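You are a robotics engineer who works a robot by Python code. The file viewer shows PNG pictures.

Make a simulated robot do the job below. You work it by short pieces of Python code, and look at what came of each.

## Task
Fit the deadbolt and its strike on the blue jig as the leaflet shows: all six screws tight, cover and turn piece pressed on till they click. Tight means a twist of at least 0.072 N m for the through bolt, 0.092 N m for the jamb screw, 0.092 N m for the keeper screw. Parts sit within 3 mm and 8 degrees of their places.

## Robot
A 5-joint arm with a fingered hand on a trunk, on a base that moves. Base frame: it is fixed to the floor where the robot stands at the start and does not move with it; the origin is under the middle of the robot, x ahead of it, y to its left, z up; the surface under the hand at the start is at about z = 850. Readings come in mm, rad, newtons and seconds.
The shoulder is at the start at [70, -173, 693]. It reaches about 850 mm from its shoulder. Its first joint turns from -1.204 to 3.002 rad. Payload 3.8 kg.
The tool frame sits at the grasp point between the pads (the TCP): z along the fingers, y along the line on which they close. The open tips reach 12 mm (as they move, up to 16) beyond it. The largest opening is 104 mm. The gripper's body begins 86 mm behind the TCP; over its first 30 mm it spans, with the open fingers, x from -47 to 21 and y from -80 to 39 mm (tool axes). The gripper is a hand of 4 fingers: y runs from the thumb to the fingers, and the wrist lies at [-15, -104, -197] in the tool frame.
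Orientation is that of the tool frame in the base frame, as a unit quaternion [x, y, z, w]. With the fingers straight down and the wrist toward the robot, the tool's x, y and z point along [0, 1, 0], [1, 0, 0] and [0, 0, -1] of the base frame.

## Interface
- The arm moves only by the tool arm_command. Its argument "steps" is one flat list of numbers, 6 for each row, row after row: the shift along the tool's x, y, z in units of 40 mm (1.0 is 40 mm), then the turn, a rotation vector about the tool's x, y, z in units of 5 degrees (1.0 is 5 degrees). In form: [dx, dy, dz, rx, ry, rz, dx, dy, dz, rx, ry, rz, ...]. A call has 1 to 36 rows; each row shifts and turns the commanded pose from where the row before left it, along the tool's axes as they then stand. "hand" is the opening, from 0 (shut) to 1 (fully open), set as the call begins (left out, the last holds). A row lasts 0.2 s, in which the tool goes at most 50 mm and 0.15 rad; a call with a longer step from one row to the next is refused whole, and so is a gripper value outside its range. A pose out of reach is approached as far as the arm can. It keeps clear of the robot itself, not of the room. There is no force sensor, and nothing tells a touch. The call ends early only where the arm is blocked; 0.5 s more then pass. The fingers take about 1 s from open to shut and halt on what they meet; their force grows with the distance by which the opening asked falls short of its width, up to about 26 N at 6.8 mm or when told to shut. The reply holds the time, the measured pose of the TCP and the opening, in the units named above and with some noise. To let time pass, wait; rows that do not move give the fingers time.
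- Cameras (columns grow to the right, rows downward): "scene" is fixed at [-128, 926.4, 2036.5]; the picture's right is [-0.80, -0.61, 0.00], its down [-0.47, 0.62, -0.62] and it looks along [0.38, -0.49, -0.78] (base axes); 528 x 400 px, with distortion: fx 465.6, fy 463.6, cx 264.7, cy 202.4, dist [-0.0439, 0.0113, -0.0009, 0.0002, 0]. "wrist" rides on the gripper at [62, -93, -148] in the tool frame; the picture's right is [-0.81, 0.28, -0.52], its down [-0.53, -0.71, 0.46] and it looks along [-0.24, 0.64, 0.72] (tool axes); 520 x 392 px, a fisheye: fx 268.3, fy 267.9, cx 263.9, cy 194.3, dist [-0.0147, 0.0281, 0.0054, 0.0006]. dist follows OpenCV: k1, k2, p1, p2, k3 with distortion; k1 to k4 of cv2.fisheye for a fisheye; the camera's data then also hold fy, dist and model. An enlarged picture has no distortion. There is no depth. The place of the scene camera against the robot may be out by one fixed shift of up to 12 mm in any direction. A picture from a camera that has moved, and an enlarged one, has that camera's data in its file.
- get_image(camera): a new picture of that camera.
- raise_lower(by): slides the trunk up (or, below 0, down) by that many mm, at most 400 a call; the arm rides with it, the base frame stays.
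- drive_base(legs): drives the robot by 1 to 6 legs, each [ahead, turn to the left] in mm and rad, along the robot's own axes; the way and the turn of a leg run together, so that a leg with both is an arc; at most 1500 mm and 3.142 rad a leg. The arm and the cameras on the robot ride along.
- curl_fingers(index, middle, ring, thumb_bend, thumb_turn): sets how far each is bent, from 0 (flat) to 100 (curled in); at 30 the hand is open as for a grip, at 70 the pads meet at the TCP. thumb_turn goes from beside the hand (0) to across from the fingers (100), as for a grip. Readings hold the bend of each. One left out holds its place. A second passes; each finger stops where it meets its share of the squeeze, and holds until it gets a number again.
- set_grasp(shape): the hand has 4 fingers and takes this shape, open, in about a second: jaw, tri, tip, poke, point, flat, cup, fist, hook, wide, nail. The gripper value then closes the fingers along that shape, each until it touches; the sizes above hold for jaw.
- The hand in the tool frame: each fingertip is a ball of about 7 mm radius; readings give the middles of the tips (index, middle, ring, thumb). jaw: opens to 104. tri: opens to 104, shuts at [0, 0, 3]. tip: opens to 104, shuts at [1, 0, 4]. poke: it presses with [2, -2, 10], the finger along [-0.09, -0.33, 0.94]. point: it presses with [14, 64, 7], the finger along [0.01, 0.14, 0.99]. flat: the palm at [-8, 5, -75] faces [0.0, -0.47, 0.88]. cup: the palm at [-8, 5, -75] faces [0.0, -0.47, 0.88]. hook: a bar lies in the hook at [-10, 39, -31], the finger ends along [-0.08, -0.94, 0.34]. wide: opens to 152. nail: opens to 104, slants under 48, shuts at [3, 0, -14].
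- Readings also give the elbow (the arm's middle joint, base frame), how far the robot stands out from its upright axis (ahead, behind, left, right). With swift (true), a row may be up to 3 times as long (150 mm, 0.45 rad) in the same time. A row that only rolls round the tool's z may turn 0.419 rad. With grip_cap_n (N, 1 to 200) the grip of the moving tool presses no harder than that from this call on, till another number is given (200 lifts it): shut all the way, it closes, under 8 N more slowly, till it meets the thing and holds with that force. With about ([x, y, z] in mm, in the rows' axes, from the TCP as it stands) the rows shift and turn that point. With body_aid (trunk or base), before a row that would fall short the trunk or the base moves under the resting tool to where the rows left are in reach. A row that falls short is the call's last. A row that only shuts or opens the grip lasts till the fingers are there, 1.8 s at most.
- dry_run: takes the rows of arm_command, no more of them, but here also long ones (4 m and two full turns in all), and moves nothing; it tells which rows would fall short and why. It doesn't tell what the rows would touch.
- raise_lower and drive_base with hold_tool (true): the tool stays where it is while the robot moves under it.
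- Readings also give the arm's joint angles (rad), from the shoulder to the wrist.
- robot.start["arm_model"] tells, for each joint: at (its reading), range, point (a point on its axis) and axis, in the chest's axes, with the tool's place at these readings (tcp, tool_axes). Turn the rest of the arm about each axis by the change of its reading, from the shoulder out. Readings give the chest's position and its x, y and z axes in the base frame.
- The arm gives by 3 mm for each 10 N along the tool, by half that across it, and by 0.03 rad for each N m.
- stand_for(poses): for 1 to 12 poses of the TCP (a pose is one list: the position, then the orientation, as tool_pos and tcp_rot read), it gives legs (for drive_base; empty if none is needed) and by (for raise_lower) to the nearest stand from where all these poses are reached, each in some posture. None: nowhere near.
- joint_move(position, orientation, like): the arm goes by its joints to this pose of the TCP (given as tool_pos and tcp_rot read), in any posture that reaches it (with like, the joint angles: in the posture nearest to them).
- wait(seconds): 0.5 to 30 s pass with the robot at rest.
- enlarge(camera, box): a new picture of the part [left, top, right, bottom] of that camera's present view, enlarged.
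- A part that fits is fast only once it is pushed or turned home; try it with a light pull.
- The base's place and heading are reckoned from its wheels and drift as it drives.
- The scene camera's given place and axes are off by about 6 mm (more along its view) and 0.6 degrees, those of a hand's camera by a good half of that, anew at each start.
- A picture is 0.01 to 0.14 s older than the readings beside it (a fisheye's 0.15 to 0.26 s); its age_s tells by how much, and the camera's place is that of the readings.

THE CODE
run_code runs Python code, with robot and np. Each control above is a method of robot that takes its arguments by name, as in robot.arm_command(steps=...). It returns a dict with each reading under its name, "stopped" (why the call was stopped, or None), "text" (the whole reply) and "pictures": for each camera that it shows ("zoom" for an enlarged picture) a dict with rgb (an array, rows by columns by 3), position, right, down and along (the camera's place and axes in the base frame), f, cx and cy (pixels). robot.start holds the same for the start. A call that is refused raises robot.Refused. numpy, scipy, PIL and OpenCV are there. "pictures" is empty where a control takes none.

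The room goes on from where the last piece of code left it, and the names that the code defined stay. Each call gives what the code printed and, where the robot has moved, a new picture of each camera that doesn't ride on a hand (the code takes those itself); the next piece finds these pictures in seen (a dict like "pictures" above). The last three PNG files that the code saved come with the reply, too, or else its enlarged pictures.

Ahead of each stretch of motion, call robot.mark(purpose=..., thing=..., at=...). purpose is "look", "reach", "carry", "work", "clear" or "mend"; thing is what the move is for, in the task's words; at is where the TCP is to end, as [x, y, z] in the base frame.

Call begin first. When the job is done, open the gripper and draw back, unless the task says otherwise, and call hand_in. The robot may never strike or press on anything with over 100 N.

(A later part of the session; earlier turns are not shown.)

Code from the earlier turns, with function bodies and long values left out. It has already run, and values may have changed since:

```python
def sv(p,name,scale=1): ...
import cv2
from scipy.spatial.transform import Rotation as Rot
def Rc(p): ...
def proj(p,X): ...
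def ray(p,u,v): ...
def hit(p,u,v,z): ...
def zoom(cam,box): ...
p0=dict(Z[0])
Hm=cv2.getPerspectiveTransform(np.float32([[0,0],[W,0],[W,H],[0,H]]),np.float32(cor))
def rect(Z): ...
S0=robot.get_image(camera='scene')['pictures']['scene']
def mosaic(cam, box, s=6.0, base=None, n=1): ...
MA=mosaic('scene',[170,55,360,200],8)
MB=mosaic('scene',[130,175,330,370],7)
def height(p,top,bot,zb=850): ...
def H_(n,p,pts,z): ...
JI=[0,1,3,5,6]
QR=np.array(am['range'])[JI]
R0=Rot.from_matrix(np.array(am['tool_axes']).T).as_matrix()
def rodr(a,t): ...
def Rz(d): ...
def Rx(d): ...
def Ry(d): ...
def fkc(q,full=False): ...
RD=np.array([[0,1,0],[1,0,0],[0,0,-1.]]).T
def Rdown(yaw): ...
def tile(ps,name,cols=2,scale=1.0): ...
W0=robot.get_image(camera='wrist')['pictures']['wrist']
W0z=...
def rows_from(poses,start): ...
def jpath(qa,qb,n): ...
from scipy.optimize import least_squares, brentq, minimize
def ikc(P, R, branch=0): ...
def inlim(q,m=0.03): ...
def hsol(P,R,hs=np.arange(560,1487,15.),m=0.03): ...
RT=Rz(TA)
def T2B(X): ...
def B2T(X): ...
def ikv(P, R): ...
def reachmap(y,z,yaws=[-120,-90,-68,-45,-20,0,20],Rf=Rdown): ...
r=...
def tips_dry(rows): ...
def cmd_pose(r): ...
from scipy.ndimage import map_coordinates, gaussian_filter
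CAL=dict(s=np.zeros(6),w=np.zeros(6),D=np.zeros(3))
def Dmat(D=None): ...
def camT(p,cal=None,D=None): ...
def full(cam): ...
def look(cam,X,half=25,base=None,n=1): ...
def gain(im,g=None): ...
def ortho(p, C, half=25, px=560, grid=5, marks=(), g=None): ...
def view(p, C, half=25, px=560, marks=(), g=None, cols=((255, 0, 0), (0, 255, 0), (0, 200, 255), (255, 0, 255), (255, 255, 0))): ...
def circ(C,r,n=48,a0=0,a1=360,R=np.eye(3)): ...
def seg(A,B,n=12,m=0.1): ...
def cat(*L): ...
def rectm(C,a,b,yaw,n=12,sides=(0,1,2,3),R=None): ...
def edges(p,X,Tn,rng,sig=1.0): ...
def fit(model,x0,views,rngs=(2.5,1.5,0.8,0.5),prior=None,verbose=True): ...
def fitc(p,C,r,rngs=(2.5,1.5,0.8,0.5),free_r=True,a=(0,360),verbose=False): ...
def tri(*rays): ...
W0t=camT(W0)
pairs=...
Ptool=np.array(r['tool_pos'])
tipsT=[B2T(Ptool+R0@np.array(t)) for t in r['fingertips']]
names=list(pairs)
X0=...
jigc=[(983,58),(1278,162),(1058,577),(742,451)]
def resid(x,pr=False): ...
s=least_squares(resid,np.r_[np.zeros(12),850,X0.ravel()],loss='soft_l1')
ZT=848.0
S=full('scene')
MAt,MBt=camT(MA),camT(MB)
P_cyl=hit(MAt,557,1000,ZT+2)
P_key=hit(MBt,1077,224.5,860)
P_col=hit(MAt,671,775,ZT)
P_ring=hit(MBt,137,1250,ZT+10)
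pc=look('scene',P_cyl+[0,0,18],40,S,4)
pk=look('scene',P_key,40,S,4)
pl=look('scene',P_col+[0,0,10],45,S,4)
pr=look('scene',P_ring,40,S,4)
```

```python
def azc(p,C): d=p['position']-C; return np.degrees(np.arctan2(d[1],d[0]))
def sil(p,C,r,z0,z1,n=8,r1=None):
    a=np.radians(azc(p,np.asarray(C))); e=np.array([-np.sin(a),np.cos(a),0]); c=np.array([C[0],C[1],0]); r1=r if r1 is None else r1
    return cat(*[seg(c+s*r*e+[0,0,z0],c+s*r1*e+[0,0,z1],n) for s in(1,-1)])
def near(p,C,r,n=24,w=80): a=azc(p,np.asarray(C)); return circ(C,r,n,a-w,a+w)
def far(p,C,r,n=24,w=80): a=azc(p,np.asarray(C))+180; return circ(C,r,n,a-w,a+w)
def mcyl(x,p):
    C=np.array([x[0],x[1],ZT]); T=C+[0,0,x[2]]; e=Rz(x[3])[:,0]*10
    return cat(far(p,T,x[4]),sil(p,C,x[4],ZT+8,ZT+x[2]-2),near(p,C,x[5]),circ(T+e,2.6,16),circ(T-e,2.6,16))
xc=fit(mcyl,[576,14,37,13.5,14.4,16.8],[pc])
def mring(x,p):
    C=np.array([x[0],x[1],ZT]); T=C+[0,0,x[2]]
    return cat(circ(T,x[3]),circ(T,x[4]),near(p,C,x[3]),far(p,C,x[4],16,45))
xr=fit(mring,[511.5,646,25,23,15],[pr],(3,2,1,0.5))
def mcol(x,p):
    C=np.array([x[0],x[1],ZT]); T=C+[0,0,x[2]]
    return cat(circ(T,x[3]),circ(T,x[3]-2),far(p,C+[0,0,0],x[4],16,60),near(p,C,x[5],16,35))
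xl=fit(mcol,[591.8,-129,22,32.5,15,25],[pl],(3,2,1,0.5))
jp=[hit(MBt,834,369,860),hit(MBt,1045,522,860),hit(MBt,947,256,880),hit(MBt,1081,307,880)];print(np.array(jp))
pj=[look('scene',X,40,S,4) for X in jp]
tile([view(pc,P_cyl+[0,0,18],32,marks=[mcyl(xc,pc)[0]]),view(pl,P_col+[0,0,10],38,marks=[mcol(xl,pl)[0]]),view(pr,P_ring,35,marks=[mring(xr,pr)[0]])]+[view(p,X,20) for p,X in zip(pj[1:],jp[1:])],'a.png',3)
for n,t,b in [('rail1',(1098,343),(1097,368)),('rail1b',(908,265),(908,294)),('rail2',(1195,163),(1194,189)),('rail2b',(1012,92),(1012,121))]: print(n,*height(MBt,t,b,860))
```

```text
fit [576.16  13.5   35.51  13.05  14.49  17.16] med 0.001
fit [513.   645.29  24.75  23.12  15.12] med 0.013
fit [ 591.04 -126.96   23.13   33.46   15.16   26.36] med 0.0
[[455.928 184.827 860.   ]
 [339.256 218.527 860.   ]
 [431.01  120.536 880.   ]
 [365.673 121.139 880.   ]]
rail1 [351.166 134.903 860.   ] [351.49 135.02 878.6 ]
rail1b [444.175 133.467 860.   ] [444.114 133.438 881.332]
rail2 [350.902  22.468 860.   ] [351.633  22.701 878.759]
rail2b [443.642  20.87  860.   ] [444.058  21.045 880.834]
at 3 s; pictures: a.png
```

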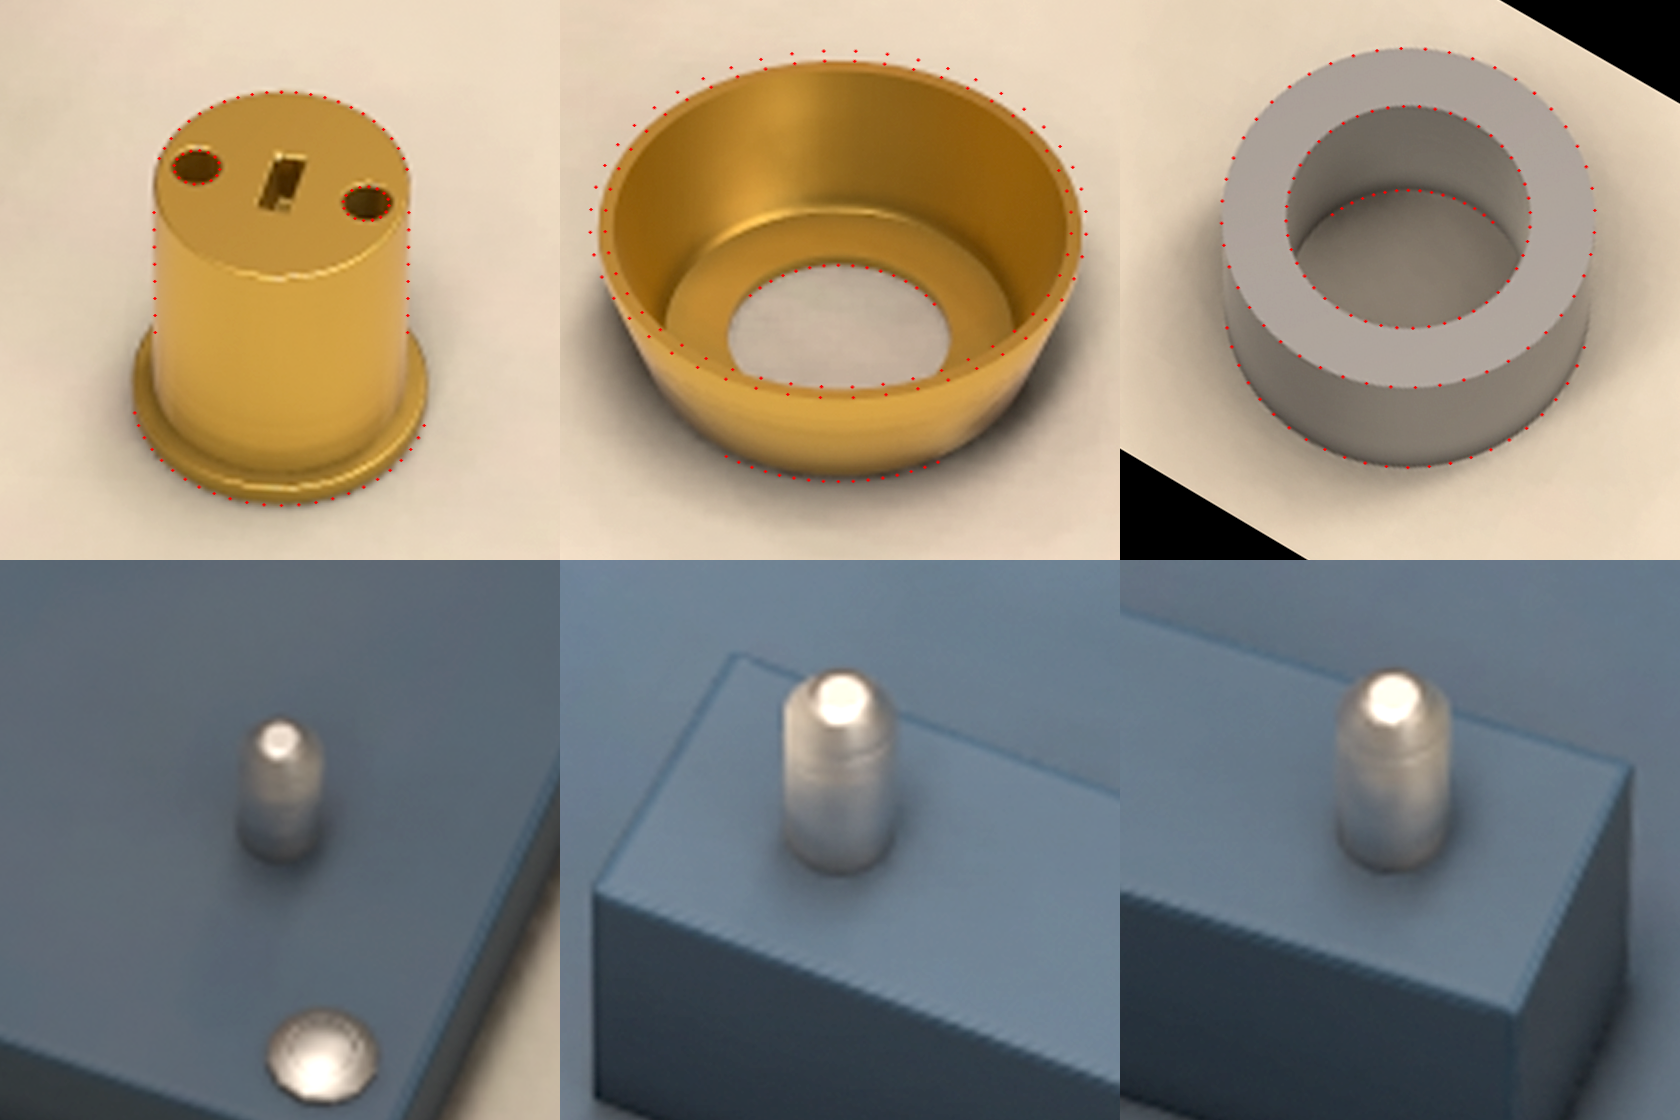

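```python
def leaf(x0,y0,x1,y1,s=3,n=8):
    c=cv2.perspectiveTransform(np.float32([[[x0,y0],[x1,y0],[x1,y1],[x0,y1]]]),Hm)[0]
    pp=dict(p0); rays=[hit(pp,*q,900) for q in c]; uv=proj(S0,np.array(rays))
    cx,cy=uv.mean(0); acc=0
    for i in range(n):
        dx,dy=np.random.uniform(-2,2,2)
        p=zoom('scene',[cx-35+dx,cy-26.5+dy,cx+35+dx,cy+26.5+dy]); k=p['f']/937.4
        A=np.array([[k,0,p['cx']-k*538.1],[0,k,p['cy']-k*158.0],[0,0,1]])@Hm@np.array([[1/s,0,x0],[0,1/s,y0],[0,0,1]])
        acc=acc+cv2.warpPerspective(p['rgb'].astype(np.float32),A,(int((x1-x0)*s),int((y1-y0)*s)),flags=cv2.INTER_CUBIC|cv2.WARP_INVERSE_MAP)
    im=acc/n; im=im+1.0*(im-gaussian_filter(im,(4,4,0)))
    return np.clip(im*1.35,0,255).astype(np.uint8),p['f']
a,f=leaf(400,135,610,370,4); print(f)
b,_=leaf(1580,130,1770,365,4)
c,_=leaf(70,440,280,675,4);d,_=leaf(1230,405,1470,660,3.6)
tile([a,b,c,d],'a.png',2,0.9)
pc2=look('scene',[576.16,13.5,883.5],20,S,12)
tile([view(pc2,[576.16,13.5,883.5],16,800),ortho(pc2,[576.16,13.5,883.5],16,800)],'b.png')
```

```text
3448.0
at 3 s; pictures: a.png, b.png
```

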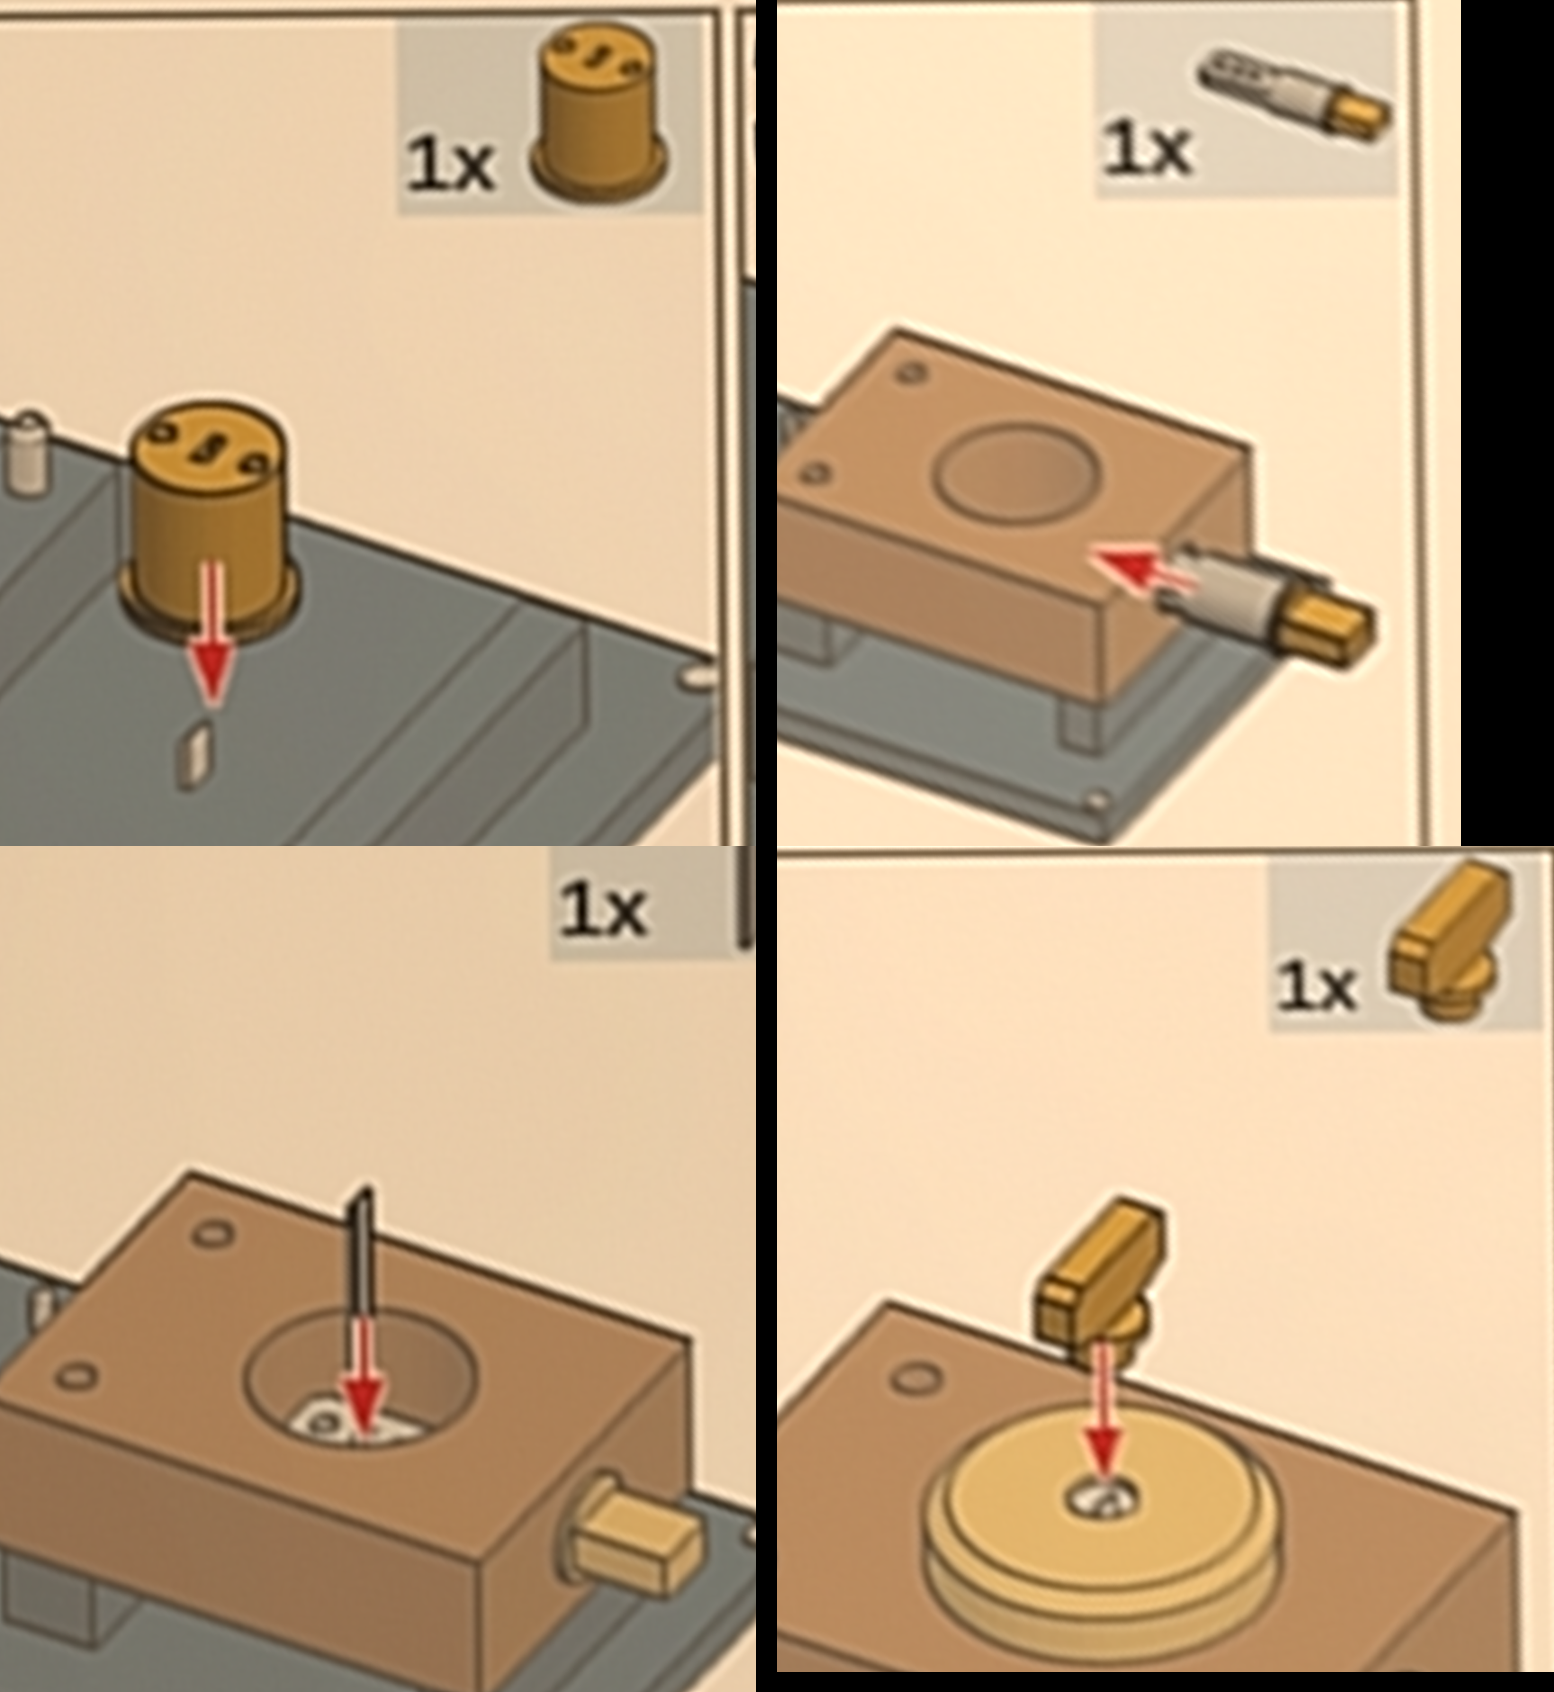

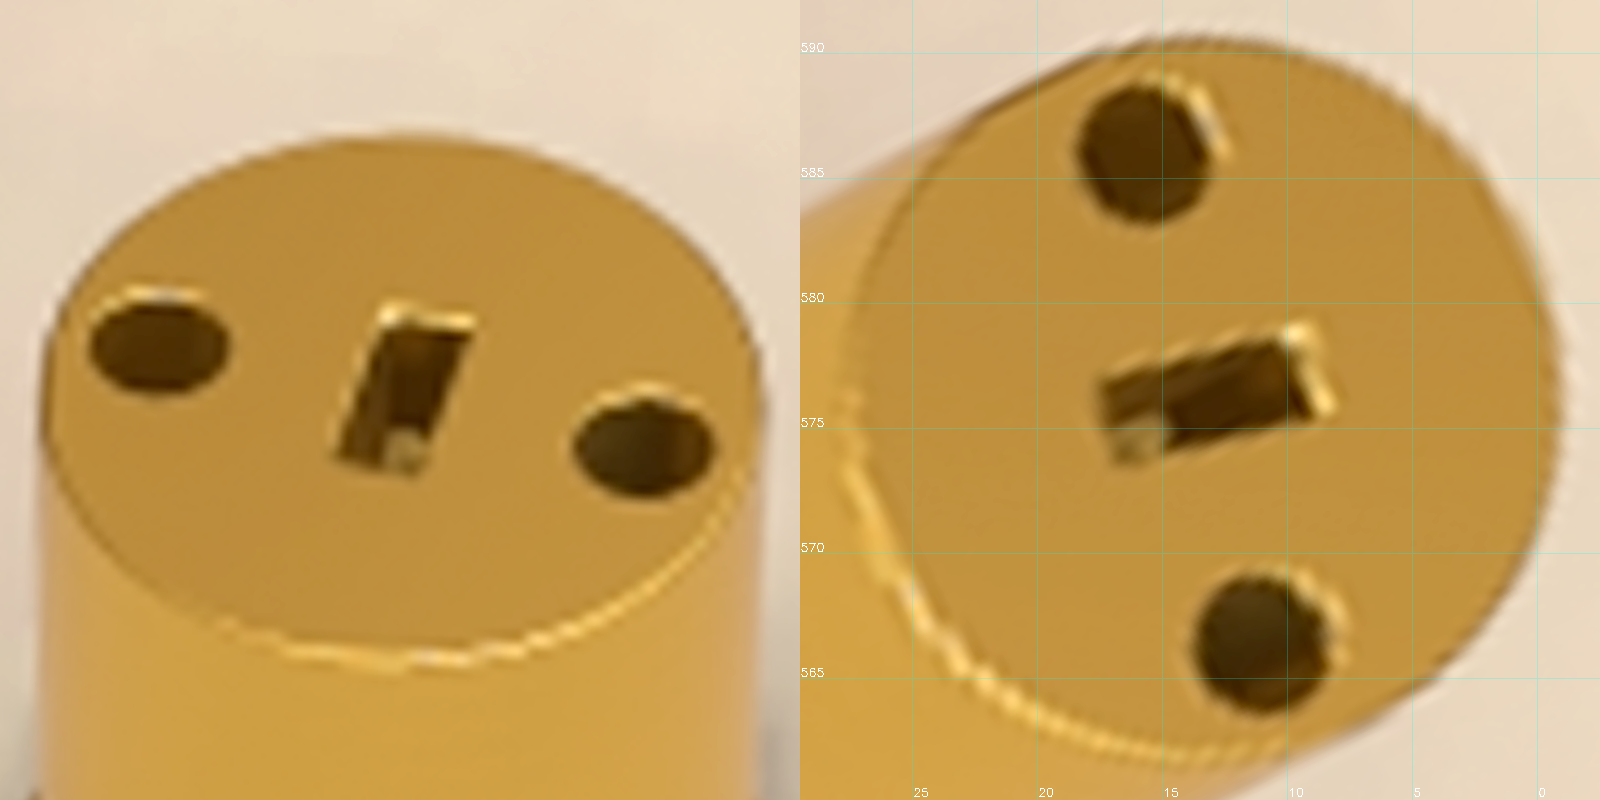

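```python
ST=dict(r=r)
def upd(r):
    if 'tool_pos' in r: ST['r']=r
    if r.get('stopped'): print('STOPPED:',r['stopped'])
    return r
def chestT():
    r=ST['r'];A,t=Dmat(); ax=np.array(r['chest axes']).T
    return A@np.array(r['chest position'])+t, A@Rot.from_matrix(ax).as_matrix()
def baseT():
    c,R=chestT(); return np.array([c[0],c[1],np.degrees(np.arctan2(R[1,0],R[0,0])),c[2]])
def toolT():
    r=ST['r'];A,t=Dmat(); return A@np.array(r['tool_pos'])+t, A@Rot.from_quat(r['tcp_rot']).as_matrix()
def tipsT_():
    P,R=toolT(); return P+np.array(ST['r']['fingertips'])@R.T
def cmdT():
    P,R=cmd_pose(ST['r']);A,t=Dmat(); return A@P+t,A@R
def qnow(): return np.array(ST['r']['joint angles'])[JI]
def ypr(R):
    M=R@RD.T; yaw=np.degrees(np.arctan2(M[1,0]-M[0,1],M[0,0]+M[1,1])); return np.array([yaw,*np.degrees(-R[:2,2]*-1)])  # yaw, lean of tool z toward +v,+w
def frame(b): return np.array([b[0],b[1],b[3]]),Rz(b[2])
def fkT(q,fr=None):
    c,Rb=fr or chestT(); P,R=fkc(q); return c+Rb@P,Rb@R
def ik5(P,R,qi=None,fr=None,wy=1.0):
    c,Rb=fr or chestT(); Pc=Rb.T@(np.asarray(P,float)-c); Rc_=Rb.T@R
    if qi is None:
        s=ikc(Pc,Rc_); qi=s[0] if s is not None else qnow()
    def f(q):
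        p,Q=fkc(q); e=np.degrees(Rot.from_matrix(Q@Rc_.T).as_rotvec()); return np.r_[(p-Pc)*20,e[0],e[1],e[2]*wy]
    s=least_squares(f,np.clip(qi,QR[:,0]+0.011,QR[:,1]-0.011),bounds=(QR[:,0]+0.01,QR[:,1]-0.01)); return s.x
OBS={'table':([272,-470,0],[880,800,ZT]),'leaflet':([640,165,ZT],[860,610,1135]),'leaflet2':([588,175,ZT],[700,610,1000]),'drv':([648,-295,ZT],[698,-245,1076]),'blue':([658,-368,ZT],[692,-334,1046]),'stand':([638,-405,ZT],[710,-214,917]),'wall':([880,-900,0],[1000,1200,2500]),'table2':([272,-1500,0],[880,-480,870]),'leaf2':([600,-950,850],[880,-480,1160])}
def spheres(q,fr):
    c,Rb=fr; P,R,pts,ax=fkc(q,True); o=[]
    for t in np.linspace(0,1,6): o.append((pts[1]+(pts[2]-pts[1])*t,52)); o.append((pts[2]+(pts[3]-pts[2])*t,48))
    for x,rr in (([-15,-71,-153],42),([62,-93,-148],25),([-12,-20,-110],38),([-12,30,-85],34),([0,-50,-70],20)): o.append((P+R@np.array(x),rr))
    return np.array([c+Rb@a for a,_ in o]),np.array([b for _,b in o])
def clear(q,fr):
    X,rr=spheres(q,fr); best=(1e9,'')
    for k,(lo,hi) in OBS.items():
        d=(np.linalg.norm(np.maximum(np.maximum(np.array(lo)-X,X-np.array(hi)),0),axis=1)-rr).min()
        if d<best[0]: best=(round(float(d)),k)
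    return best
def los(q,fr,X):
    Xs,rr=spheres(q,fr); c,Rb=fr
    Xs=np.vstack([Xs,[c+Rb@np.array(a) for a in([20,0,0],[30,0,300],[-170,0,200],[-170,0,400])]]); rr=np.r_[rr,150,110,130,130]
    d=S['position']-X; d/=np.linalg.norm(d); return round(float((np.linalg.norm(np.cross(Xs-X,d),axis=1)-rr).min()))
def resT(P,R,b):
    c,Rb=frame(b); s=ikc(Rb.T@(P-c),Rb.T@R); return None if s is None else s
def stands(P,R,xy=None,ths=np.arange(-60,131,5),show=True):
    xy=baseT()[:2] if xy is None else xy; P=np.asarray(P,float); out=[]
    for th in ths:
        Rb=Rz(th); Pc=Rb.T@(P-[xy[0],xy[1],0]); hs=np.arange(900,1487.1,2)
        q,res,e,ok=ikv(Pc-np.outer(hs,[0,0,1]),Rb.T@R)
        for i in np.where(ok[:-1]&ok[1:]&(res[:-1]*res[1:]<0)&(abs(res[:-1]-res[1:])<0.2))[0]:
            h=hs[i]+2*res[i]/(res[i]-res[i+1]); b=[xy[0],xy[1],th,h]; s=resT(P,R,b); cl=clear(s[0],frame(b))
            if cl[0]<5: continue
            try: g=[np.degrees(resT(P+d,R,b)[1]-s[1]) for d in np.eye(3)]
            except TypeError: continue
            out.append((b,s[0]))
            if show: print(f'th{th:6.1f} h{h:6.0f} q',s[0].round(2),'sens',np.round(g,2),cl,'los',los(s[0],frame(b),P-[0,0,15]))
    return out
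print(baseT(),toolT()[0],ypr(toolT()[1]))
for yw in (-20,-10,0):
    print('pick',yw); stands([576.2,13.5,873],Rdown(yw))
    print('place',yw+77); stands([397.6,65.5,895],Rdown(yw+77))
```

```text
[ -0.176  -3.234 -11.994 693.2  ] [ 511.208 -311.493  980.2  ] [-11.838   0.067   0.317]
pick -20
th  45.0 h  1279 q [-0.03  0.6   2.02 -1.74  1.23] sens [ 0.08 -0.22  0.1 ] (75, 'table') los 5
th  50.0 h  1344 q [-0.18  0.65  1.89 -1.54  1.4 ] sens [ 0.08 -0.16  0.12] (75, 'table') los 5
th  55.0 h  1392 q [-0.28  0.68  1.77 -1.39  1.54] sens [ 0.09 -0.11  0.12] (75, 'table') los 5
th  60.0 h  1429 q [-0.36  0.7   1.66 -1.26  1.66] sens [ 0.09 -0.08  0.12] (75, 'table') los 5
th  65.0 h  1460 q [-0.43  0.71  1.55 -1.16  1.78] sens [ 0.09 -0.05  0.11] (75, 'table') los 5
th  70.0 h  1485 q [-0.49  0.71  1.45 -1.06  1.88] sens [ 0.09 -0.03  0.11] (75, 'table') los 5
place 57
th  55.0 h  1301 q [-0.93  1.31  2.45 -0.86  1.28] sens [-0.2   0.7  -0.42] (97, 'table') los 31
th  60.0 h  1368 q [-0.9   0.96  2.26 -0.72  1.  ] sens [ 0.01  0.23 -0.11] (97, 'table') los 31
th  65.0 h  1457 q [-0.82  0.66  1.94 -0.51  0.77] sens [ 0.05  0.09 -0.05] (97, 'table') los 31
pick -10
th  40.0 h  1267 q [ 0.04  0.52  2.04 -1.67  0.96] sens [ 0.07 -0.21  0.08] (73, 'table') los 19
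th  45.0 h  1333 q [-0.12  0.58  1.91 -1.46  1.13] sens [ 0.08 -0.15  0.1 ] (75, 'table') los 19
th  50.0 h  1378 q [-0.23  0.63  1.81 -1.31  1.28] sens [ 0.09 -0.11  0.1 ] (75, 'table') los 19
th  55.0 h  1411 q [-0.33  0.68  1.72 -1.2   1.42] sens [ 0.09 -0.08  0.1 ] (75, 'table') los 19
th  60.0 h  1436 q [-0.41  0.72  1.65 -1.11  1.56] sens [ 0.09 -0.05  0.1 ] (75, 'table') los 19
th  65.0 h  1456 q [-0.5   0.75  1.58 -1.04  1.69] sens [ 0.09 -0.03  0.1 ] (75, 'table') los 19
th  70.0 h  1470 q [-0.58  0.77  1.53 -0.97  1.83] sens [ 0.09 -0.01  0.09] (75, 'table') los 19
th  75.0 h  1480 q [-0.67  0.79  1.48 -0.92  1.95] sens [0.09 0.02 0.08] (75, 'table') los 19
th  80.0 h  1486 q [-0.75  0.8   1.44 -0.87  2.08] sens [0.09 0.03 0.08] (75, 'table') los 19
th  90.0 h  1481 q [-0.95  0.82  1.42 -0.79  2.36] sens [0.08 0.07 0.05] (75, 'table') los 19
th  95.0 h  1464 q [-1.09  0.86  1.46 -0.77  2.53] sens [0.07 0.08 0.03] (75, 'table') los 19
place 67
th  55.0 h  1314 q [-0.96  1.36  2.37 -0.67  1.19] sens [-0.27  0.88 -0.71] (97, 'table') los 26
th  60.0 h  1361 q [-0.96  1.12  2.24 -0.59  1.02] sens [-0.05  0.34 -0.26] (97, 'table') los 26
th  65.0 h  1413 q [-0.94  0.9   2.07 -0.47  0.87] sens [ 0.    0.18 -0.14] (97, 'table') los 26
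th  70.0 h  1471 q [-0.89  0.72  1.85 -0.33  0.76] sens [ 0.03  0.1  -0.09] (97, 'table') los 26
pick 0
th  35.0 h  1290 q [ 0.06  0.4   1.96 -1.5   0.69] sens [ 0.07 -0.18  0.06] (75, 'table') los 37
th  40.0 h  1353 q [-0.07  0.47  1.84 -1.3   0.84] sens [ 0.08 -0.13  0.07] (75, 'table') los 37
th  45.0 h  1393 q [-0.16  0.53  1.74 -1.16  0.99] sens [ 0.08 -0.1   0.08] (75, 'table') los 37
th  50.0 h  1420 q [-0.25  0.6   1.68 -1.06  1.13] sens [ 0.09 -0.07  0.08] (75, 'table') los 37
th  55.0 h  1438 q [-0.34  0.66  1.63 -0.99  1.28] sens [ 0.09 -0.05  0.08] (75, 'table') los 37
th  60.0 h  1449 q [-0.44  0.72  1.6  -0.94  1.44] sens [ 0.09 -0.02  0.08] (75, 'table') los 37
th  65.0 h  1454 q [-0.56  0.79  1.59 -0.9   1.61] sens [0.09 0.   0.08] (75, 'table') los 37
th  70.0 h  1451 q [-0.69  0.86  1.6  -0.87  1.8 ] sens [0.09 0.03 0.07] (75, 'table') los 37
th  75.0 h  1436 q [-0.87  0.97  1.65 -0.86  2.06] sens [0.09 0.06 0.05] (75, 'table') los 37
place 77
th  55.0 h  1322 q [-0.99  1.44  2.31 -0.51  1.12] sens [-0.43  1.31 -1.46] (97, 'table') los 22
th  60.0 h  1360 q [-1.01  1.24  2.2  -0.44  0.99] sens [-0.11  0.47 -0.47] (97, 'table') los 22
th  65.0 h  1399 q [-1.01  1.06  2.08 -0.36  0.88] sens [-0.04  0.25 -0.27] (97, 'table') los 22
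th  70.0 h  1439 q [-0.99  0.9   1.93 -0.27  0.8 ] sens [-0.01  0.15 -0.18] (97, 'table') los 22
th  75.0 h  1482 q [-0.95  0.75  1.76 -0.16  0.72] sens [ 0.01  0.1  -0.13] (97, 'table') los 22
at 3 s; pictures: none, as the robot has not moved
```

```python
from scipy.spatial.transform import Slerp
def mark(purpose,thing,P):
    A,t=Dmat(); robot.mark(purpose=purpose,thing=thing,at=[float(round(x,1)) for x in A.T@(np.asarray(P,float)-t)])
def lift(by):
    r=upd(robot.raise_lower(by=float(by))); return r
def drive(legs):
    r=upd(robot.drive_base(legs=[[float(a),float(np.radians(b))] for a,b in legs])); print('base',baseT()); return r
def qline(qa,qb,n=40): return [qa+(qb-qa)*t for t in np.linspace(0,1,n+1)[1:]]
def cline(qa,P,R,n=None,wy=1.0,fr=None):
    Pa,Ra=fkT(qa,fr); P=np.asarray(P,float); n=n or int(max(np.linalg.norm(P-Pa)/6,np.linalg.norm(Rot.from_matrix(R@Ra.T).as_rotvec())/0.03,3))
    sl=Slerp([0,1],Rot.from_matrix([Ra,R])); o=[];q=qa
    for t in np.linspace(0,1,n+1)[1:]:
        q=ik5(Pa+(P-Pa)*t,sl(t).as_matrix(),q,fr,wy); o.append(q)
    return o
def plan(segs,q_start,blend=0.6,fr=None):
    # segs: list of (list of q, speed mm per row); returns q per row
    Q=[q_start];V=[segs[0][1]]
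    for qs,v in segs: Q+=list(qs);V+=[v]*len(qs)
    Q=np.array(Q);V=np.array(V,float);F=[fkc(q) for q in Q]
    d=np.array([max(np.linalg.norm(F[i+1][0]-F[i][0]),np.linalg.norm(Rot.from_matrix(F[i+1][1]@F[i][1].T).as_rotvec())*330,abs(Q[i+1]-Q[i]).max()*190,1e-6) for i in range(len(Q)-1)])
    s=np.r_[0,np.cumsum(d)]; ss=np.linspace(0,s[-1],600); v=V[1:][np.clip(np.searchsorted(s,ss)-1,0,len(d)-1)].copy(); ds=ss[1]; acc=14.
    v[0]=v[-1]=min(3,v.min())
    for i in range(1,600): v[i]=min(v[i],np.sqrt(v[i-1]**2+2*acc*ds))
    for i in range(598,-1,-1): v[i]=min(v[i],np.sqrt(v[i+1]**2+2*acc*ds))
    t=np.r_[0,np.cumsum(ds/((v[1:]+v[:-1])/2))]; N=max(int(np.ceil(t[-1]-0.2)),1)
    def at(tt): x=np.interp(tt,t,ss); return np.stack([np.interp(x,s,Q[:,j]) for j in range(5)],-1)
    tt=np.arange(1,N+1)*t[-1]/N; out=at(tt)
    if blend and N>3:
        sm=(at(tt-blend)+at(tt+blend)+at(tt))/3; out[1:-2]=sm[1:-2]
    return out
def report(Q,fr=None):
    fr=fr or chestT(); F=[fkT(q,fr) for q in Q]
    print('rows',len(Q),'clear',min(clear(q,fr) for q in Q),'end',F[-1][0].round(1),ypr(F[-1][1]).round(2),Q[-1].round(2))
def qcmd():
    P,R=cmdT(); ST['cmd']=(P,R); return ik5(P,R,qnow())
def send(Q,hand=None,cap=None,start=None):
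    start=start or ST['cmd']; F=[fkT(q) for q in Q]; rows=rows_from(F,start); kw={}
    if hand is not None: kw['hand']=float(hand)
    if cap is not None: kw['grip_cap_n']=cap
    n=len(F); k=int(np.ceil(n/36)); m=int(np.ceil(n/k))
    for i in range(0,n,m):
        r=upd(robot.arm_command(steps=rows[6*i:6*(i+m)],**kw)); kw={}
        if r.get('stopped'): break
    ST['cmd']=F[-1]; state(); return r
def state():
    P,R=toolT(); r=ST['r']; print('t',r['time_s'],'tool',P.round(2),'ypr',ypr(R).round(2),'gap',r['finger_gap'],'base',baseT().round(2))
def wview(name='w.png',s=2):
    p=full('wrist'); sv(dict(rgb=gain(p['rgb'])),name,s); return p
CYL=np.array([576.16,13.5,ZT])
mark('reach','cylinder',CYL+[0,0,90])
t0=ST['r']['time_s'];lift(375);state();lift(375);state()
r=drive([[0,75]]);state();print(r['text'])
```

```text
t 7.2 tool [ 509.78 -311.5  1356.3 ] ypr [-11.84   0.07   0.32] gap 103.8 base [  -0.54   -2.54  -11.99 1067.2 ]
t 12.1 tool [ 511.11 -311.47 1730.7 ] ypr [-11.84   0.07   0.32] gap 103.8 base [  -0.6    -2.84  -11.99 1442.7 ]
base [  -0.232   -3.018   62.318 1442.7  ]
t 16.3 tool [ 435.07  405.3  1729.1 ] ypr [62.49 -0.32  0.12] gap 103.8 base [  -0.23   -3.02   62.32 1442.7 ]
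time_s: 16.3
tool_pos: [341.3, 486.9, 1729.1]
tcp_rot: [0.135, 0.991, 0.0, -0.003]
finger_gap: 103.8
shape: jaw
bend: [30.0, 30.0, 30.0, 30.0, 97.0]
fingertips: [[4.9, 57.6, 3.0], [-10.9, 59.0, 4.4], [-29.3, 59.3, -0.4], [-0.3, -59.4, 2.1]]
joint angles: [2.309, 0.07, 0.0, 0.34, 0.0, -2.004, -0.07]
elbow: [265.5, 231.3, 1692.1]
trunk travel left (down, up): [-895.0, 45.0]
robot x, y, heading: [2.5, -5.2, 1.295]
stands out: [640.0, 272.0, 309.0, 309.0]
chest position: [0.4, -3.0, 1442.7]
chest axes: [[0.2703, 0.9628, 0.0001], [-0.9628, 0.2703, 0.0002], [0.0002, -0.0002, 1.0]]
at 16 s; pictures: scene
```

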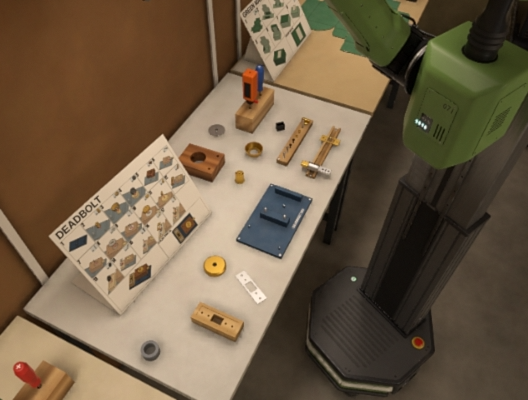

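```python
Whigh=wview('w.png',1.5)
r=upd(robot.set_grasp(shape='tri')); print(r['fingertips'],r['bend'],r['finger_gap'])
qs=qcmd(); print(ST['cmd'][0],qs,qnow())
def freeyaw(P,y0,tilt=np.eye(3),qi=None):
    return ik5(P,Rdown(y0)@tilt,qi,wy=0.003)
qg=freeyaw([576.2,13.5,876],-20); print('grasp',qg,ypr(fkT(qg)[1]))
qh=freeyaw([576.2,13.5,935],-20,qi=qg); print('hover',qh,ypr(fkT(qh)[1]))
Q=plan([(qline(qs,qh),45)],qs); report(Q)
for q in Q[::3]: print(fkT(q)[0].round(0),clear(q,chestT()))
```

```text
[[7.7, 58.1, 3.1], [-8.7, 58.3, 4.3], [-25.5, -6.4, -51.1], [-0.4, -60.0, 2.2]] [31.0, 30.0, 92.0, 30.0, 97.0] 102.1
[ 434.901  405.494 1731.118] [ 2.32   0.069  0.318 -1.997 -0.069] [ 2.309  0.07   0.34  -2.005 -0.068]
grasp [-0.413  0.715  1.628 -1.212  1.715] [-18.867   0.333  -0.105]
hover [-0.875  1.208  1.782 -0.571  1.665] [29.209 -0.001  0.007]
rows 30 clear (-24, 'leaflet') end [576.2  13.5 935. ] [29.21 -0.    0.01] [-0.88  1.21  1.78 -0.57  1.67]
[ 441.  410. 1725.] (379, 'wall')
[ 507.  447. 1652.] (302, 'wall')
[ 585.  470. 1545.] (217, 'wall')
[ 654.  463. 1431.] (145, 'wall')
[ 713.  426. 1316.] (91, 'wall')
[ 759.  360. 1210.] (53, 'wall')
[ 789.  267. 1118.] (27, 'leaflet')
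[ 791.  155. 1047.] (-14, 'leaflet')
[718.  68. 988.] (65, 'leaflet')
[609.  25. 944.] (103, 'leaflet')
at 17 s; pictures: scene, w.png
```

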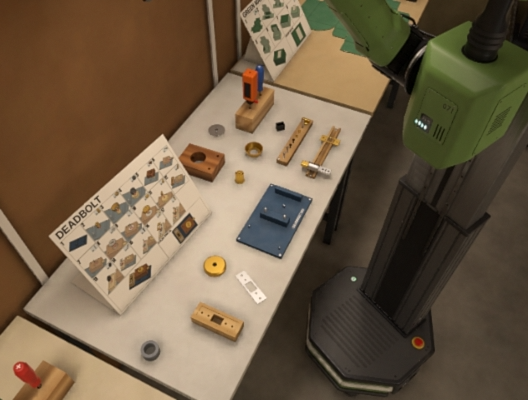

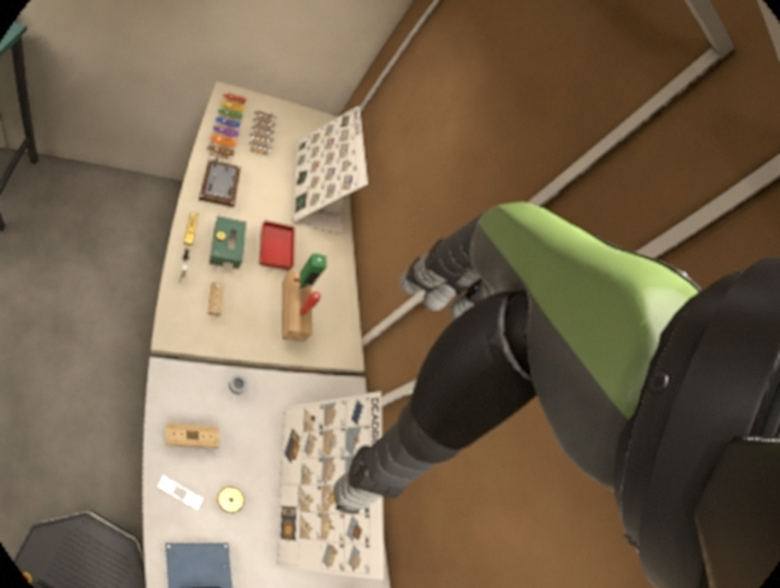

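```python
def sphT(q,fr,extra):
    X,rr=spheres(q,fr); P,R=fkT(q,fr)
    E=np.array([P+R@np.array(e[:3]) for e in extra]); return np.vstack([X,E]),np.r_[rr,[e[3] for e in extra]]
TIPS=[(0,45,0,18),(0,-45,0,12),(0,0,0,10)]
def dobs(X,rr,obs):
    lo=np.array([o[0] for o in obs.values()])[:,None];hi=np.array([o[1] for o in obs.values()])[:,None]
    return (np.linalg.norm(np.maximum(np.maximum(lo-X,X-hi),0),axis=2)-rr).min(0)
def bez(qa,qb,d,n):
    t=np.linspace(0,1,n+1)[1:,None]; return qa+(qb-qa)*t+3*t*(1-t)**2*d[:5]+3*t*t*(1-t)*d[5:]
def jcurve(qa,qb,mc=45,extra=TIPS,zmin=None,keep=0.0,fr=None,n=60):
    fr=fr or chestT(); ends=np.minimum(dobs(*sphT(qa,fr,extra),OBS),dobs(*sphT(qb,fr,extra),OBS)); need=np.minimum(mc,ends)
    Pa,Ra=fkT(qa,fr);Pb,Rb_=fkT(qb,fr); N=14; t=np.linspace(0,1,N+1)[1:]
    def f(d):
        Q=bez(qa,qb,d,N); F=[fkT(q,fr) for q in Q]; P=np.array([Pa]+[x[0] for x in F]); o=[np.diff(P,axis=0).ravel()*0.1,np.diff(np.vstack([qa,Q]),axis=0).ravel()*25]
        o+=[np.maximum(need-dobs(*sphT(q,fr,extra),OBS),0)*0.5 for q in Q[:-1]]
        o+=[np.maximum(QR[:,0]+0.03-Q[:-1],0).ravel()*300,np.maximum(Q[:-1]-QR[:,1]+0.03,0).ravel()*300]
        if zmin is not None: o+=[np.maximum(np.minimum(zmin,np.minimum(Pa[2]+t*400,Pb[2]+(1-t)*400))-P[1:,2],0)*0.7]
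        if keep: o+=[np.array([x[1][:2,2]-(Ra[:2,2]*(1-tt)+Rb_[:2,2]*tt) for x,tt in zip(F,t)]).ravel()*keep]
        return np.concatenate(o)
    d=least_squares(f,np.zeros(10),max_nfev=40).x; return list(bez(qa,qb,d,n))
qh=ik5([576.2,13.5,925],Rdown(-19),qg); print(qh,ypr(fkT(qh)[1]))
c=jcurve(qs,qh,80)
Q=plan([(c,45)],qs); report(Q)
for q in Q[::3]: print(fkT(q)[0].round(0),clear(q,chestT()),q)
print(robot.dry_run(steps=rows_from([fkT(q) for q in Q],ST['cmd']))['text'])
```

```text
[-0.489  0.814  1.812 -1.351  1.808] [-18.911   4.066  -1.164]
rows 26 clear (79, 'leaflet') end [576.2  13.5 925. ] [-18.91   4.07  -1.16] [-0.49  0.81  1.81 -1.35  1.81]
[ 442.  412. 1728.] (379, 'wall') [ 2.287  0.075  0.366 -1.991 -0.053]
[ 510.  458. 1662.] (307, 'wall') [ 1.918  0.142  0.846 -1.954  0.131]
[ 559.  459. 1537.] (256, 'wall') [ 1.489  0.231  1.319 -1.956  0.35 ]
[ 572.  422. 1409.] (239, 'leaflet') [ 1.095  0.32   1.686 -1.971  0.56 ]
[ 560.  359. 1290.] (202, 'leaflet') [ 0.71   0.415  1.981 -1.979  0.779]
[ 532.  277. 1186.] (124, 'leaflet') [ 0.316  0.52   2.199 -1.958  1.024]
[ 508.  184. 1090.] (81, 'leaflet') [-0.083  0.64   2.283 -1.858  1.315]
[525.  93. 995.] (95, 'leaflet') [-0.382  0.751  2.113 -1.62   1.614]
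[571.  21. 930.] (110, 'leaflet2') [-0.484  0.809  1.84  -1.375  1.794]
every row is in reach
fingertips at the last pose, as now bent (base frame): [[619.0, 134.0, 926.0], [618.0, 117.0, 925.0], [547.0, 109.0, 975.0], [501.0, 140.0, 918.0]]
at 17 s; pictures: scene
```

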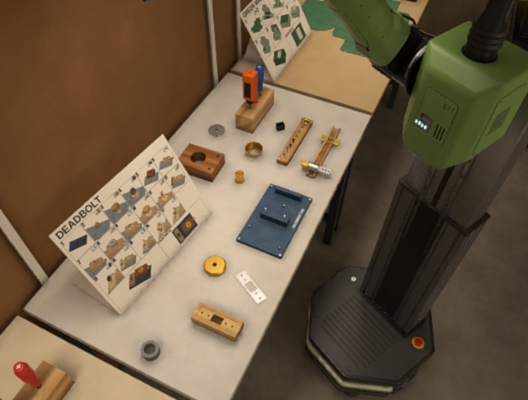

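```python
r=send(Q,hand=0.52); print(r['text']); print(cmdT()[0])
W1=wview(); S1=full('scene')
p1=look('wrist',CYL+[0,0,20],40,W1); p2=look('scene',CYL+[0,0,60],80,S1)
tile([view(p1,CYL+[0,0,20],32,marks=[mcyl(xc,p1)[0]]),view(p2,CYL+[0,0,60],70,marks=[tipsT_()])],'a.png')
```

```text
t 23.1 tool [576.33  13.16 924.4 ] ypr [-19.14   4.16  -1.07] gap 53.3 base [  -0.17   -2.72   62.32 1442.7 ]
time_s: 23.1
tool_pos: [561.0, 132.7, 924.4]
tcp_rot: [0.749, 0.661, 0.027, 0.026]
finger_gap: 53.3
shape: tri
bend: [49.0, 49.0, 95.0, 50.0, 100.0]
fingertips: [[8.6, 34.2, 3.5], [-8.8, 33.3, 4.5], [-24.6, -6.8, -55.6], [0.3, -35.7, 3.2]]
joint angles: [-0.487, 0.813, 0.0, 1.813, 0.0, -1.356, 1.81]
elbow: [395.8, -128.5, 1222.2]
joints allow a turn about the tool's z of: [0.175, -0.524]
trunk travel left (down, up): [-895.0, 45.0]
robot x, y, heading: [2.5, -5.3, 1.295]
stands out: [342.0, 272.0, 309.0, 570.0]
chest position: [0.4, -2.7, 1442.7]
chest axes: [[0.2702, 0.9628, -0.0001], [-0.9628, 0.2702, 0.0001], [0.0001, 0.0, 1.0]]
[576.093  13.289 924.576]
at 23 s; pictures: scene, w.png, a.png
```

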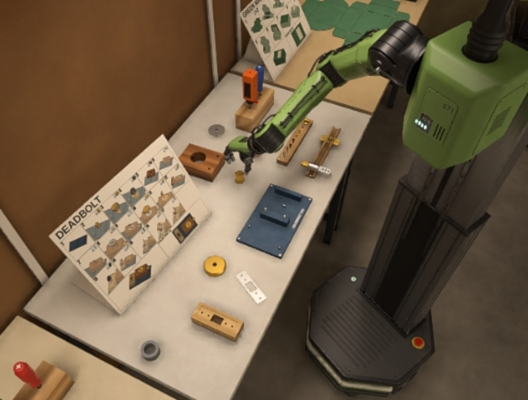

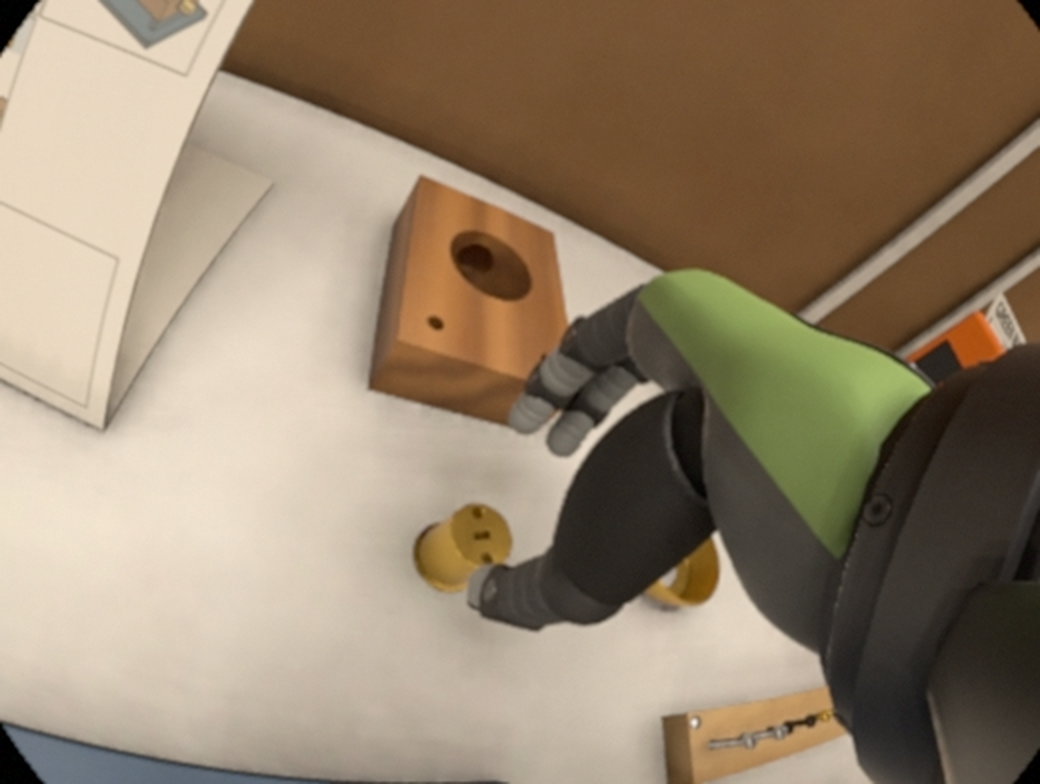

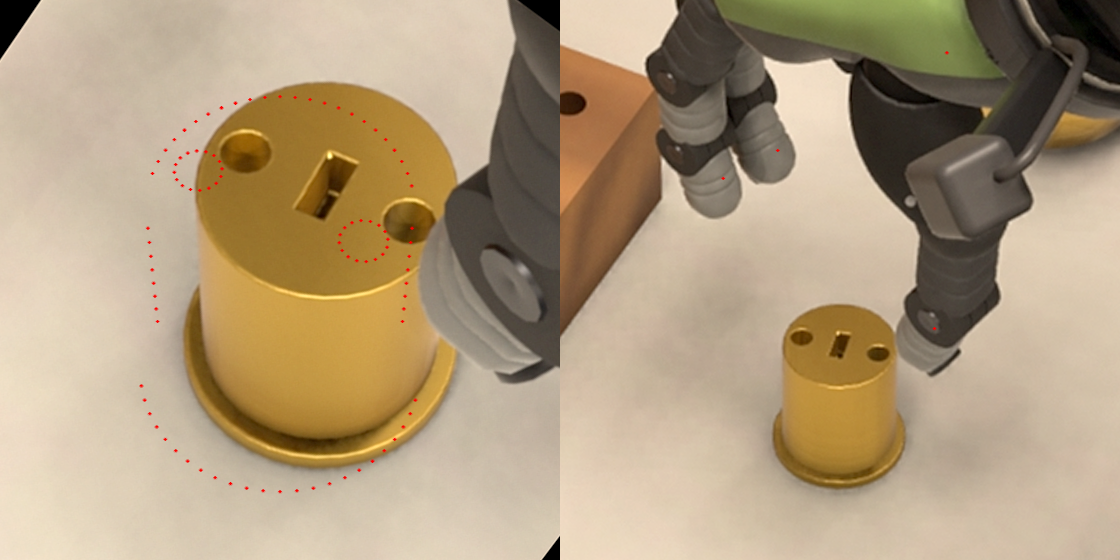

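```python
def ball(p,C,r=7,n=24,R=None,w=75):
    C=np.asarray(C,float); z=C-p['position']; z/=np.linalg.norm(z); d=np.array([0,0,-1.]) if R is None else R; x=d-z*(d@z); x/=np.linalg.norm(x)
    return circ(C,r,n,-w,w,np.stack([x,np.cross(z,x),z],1))
tp=tipsT_()
pf=[look('wrist',tp[0]/2+tp[1]/2,25,W1),look('wrist',tp[3],20,W1)]
DOOR=np.array([726.2,12.7,890.4])
def mdoor(x,p,pins=True):
    R=Rz(x[3]); C=np.array(x[:3]); 
    o=[rectm(C,x[4],x[5],x[3],16),circ(C+R@[x[6],0,0],x[7]),circ(C+R@[x[8],x[9],0],4.3,16),circ(C+R@[x[8],-x[9],0],4.3,16)]
    return cat(*o)
pd=mosaic('scene',[172,136,232,186],8); pd['cam']='scene'; pd=camT(pd)
pdw=look('wrist',DOOR,95,W1)
x0=[726.2,12.7,890.4,2.3,136,99,10,26,-51,32.5]
xd=fit(lambda x,p:mdoor(x,p),x0,[pd],(4,3,2,1,0.5),prior=[.002,.002,10]+[.002]*7)
tile([view(pf[0],tp[0]/2+tp[1]/2,22,marks=[ball(pf[0],tp[0])[0],ball(pf[0],tp[1])[0],tp]),view(pf[1],tp[3],18,marks=[ball(pf[1],tp[3])[0],tp]),view(pd,DOOR,95,marks=[mdoor(xd,pd)[0]]),view(pdw,DOOR,85,marks=[mdoor(xd,pd)[0]])],'a.png')
```

```text
fit [726.53  12.67 890.4    2.13 136.7  100.57   7.64  27.05 -51.06  32.2 ] med 0.005
at 23 s; pictures: a.png
```

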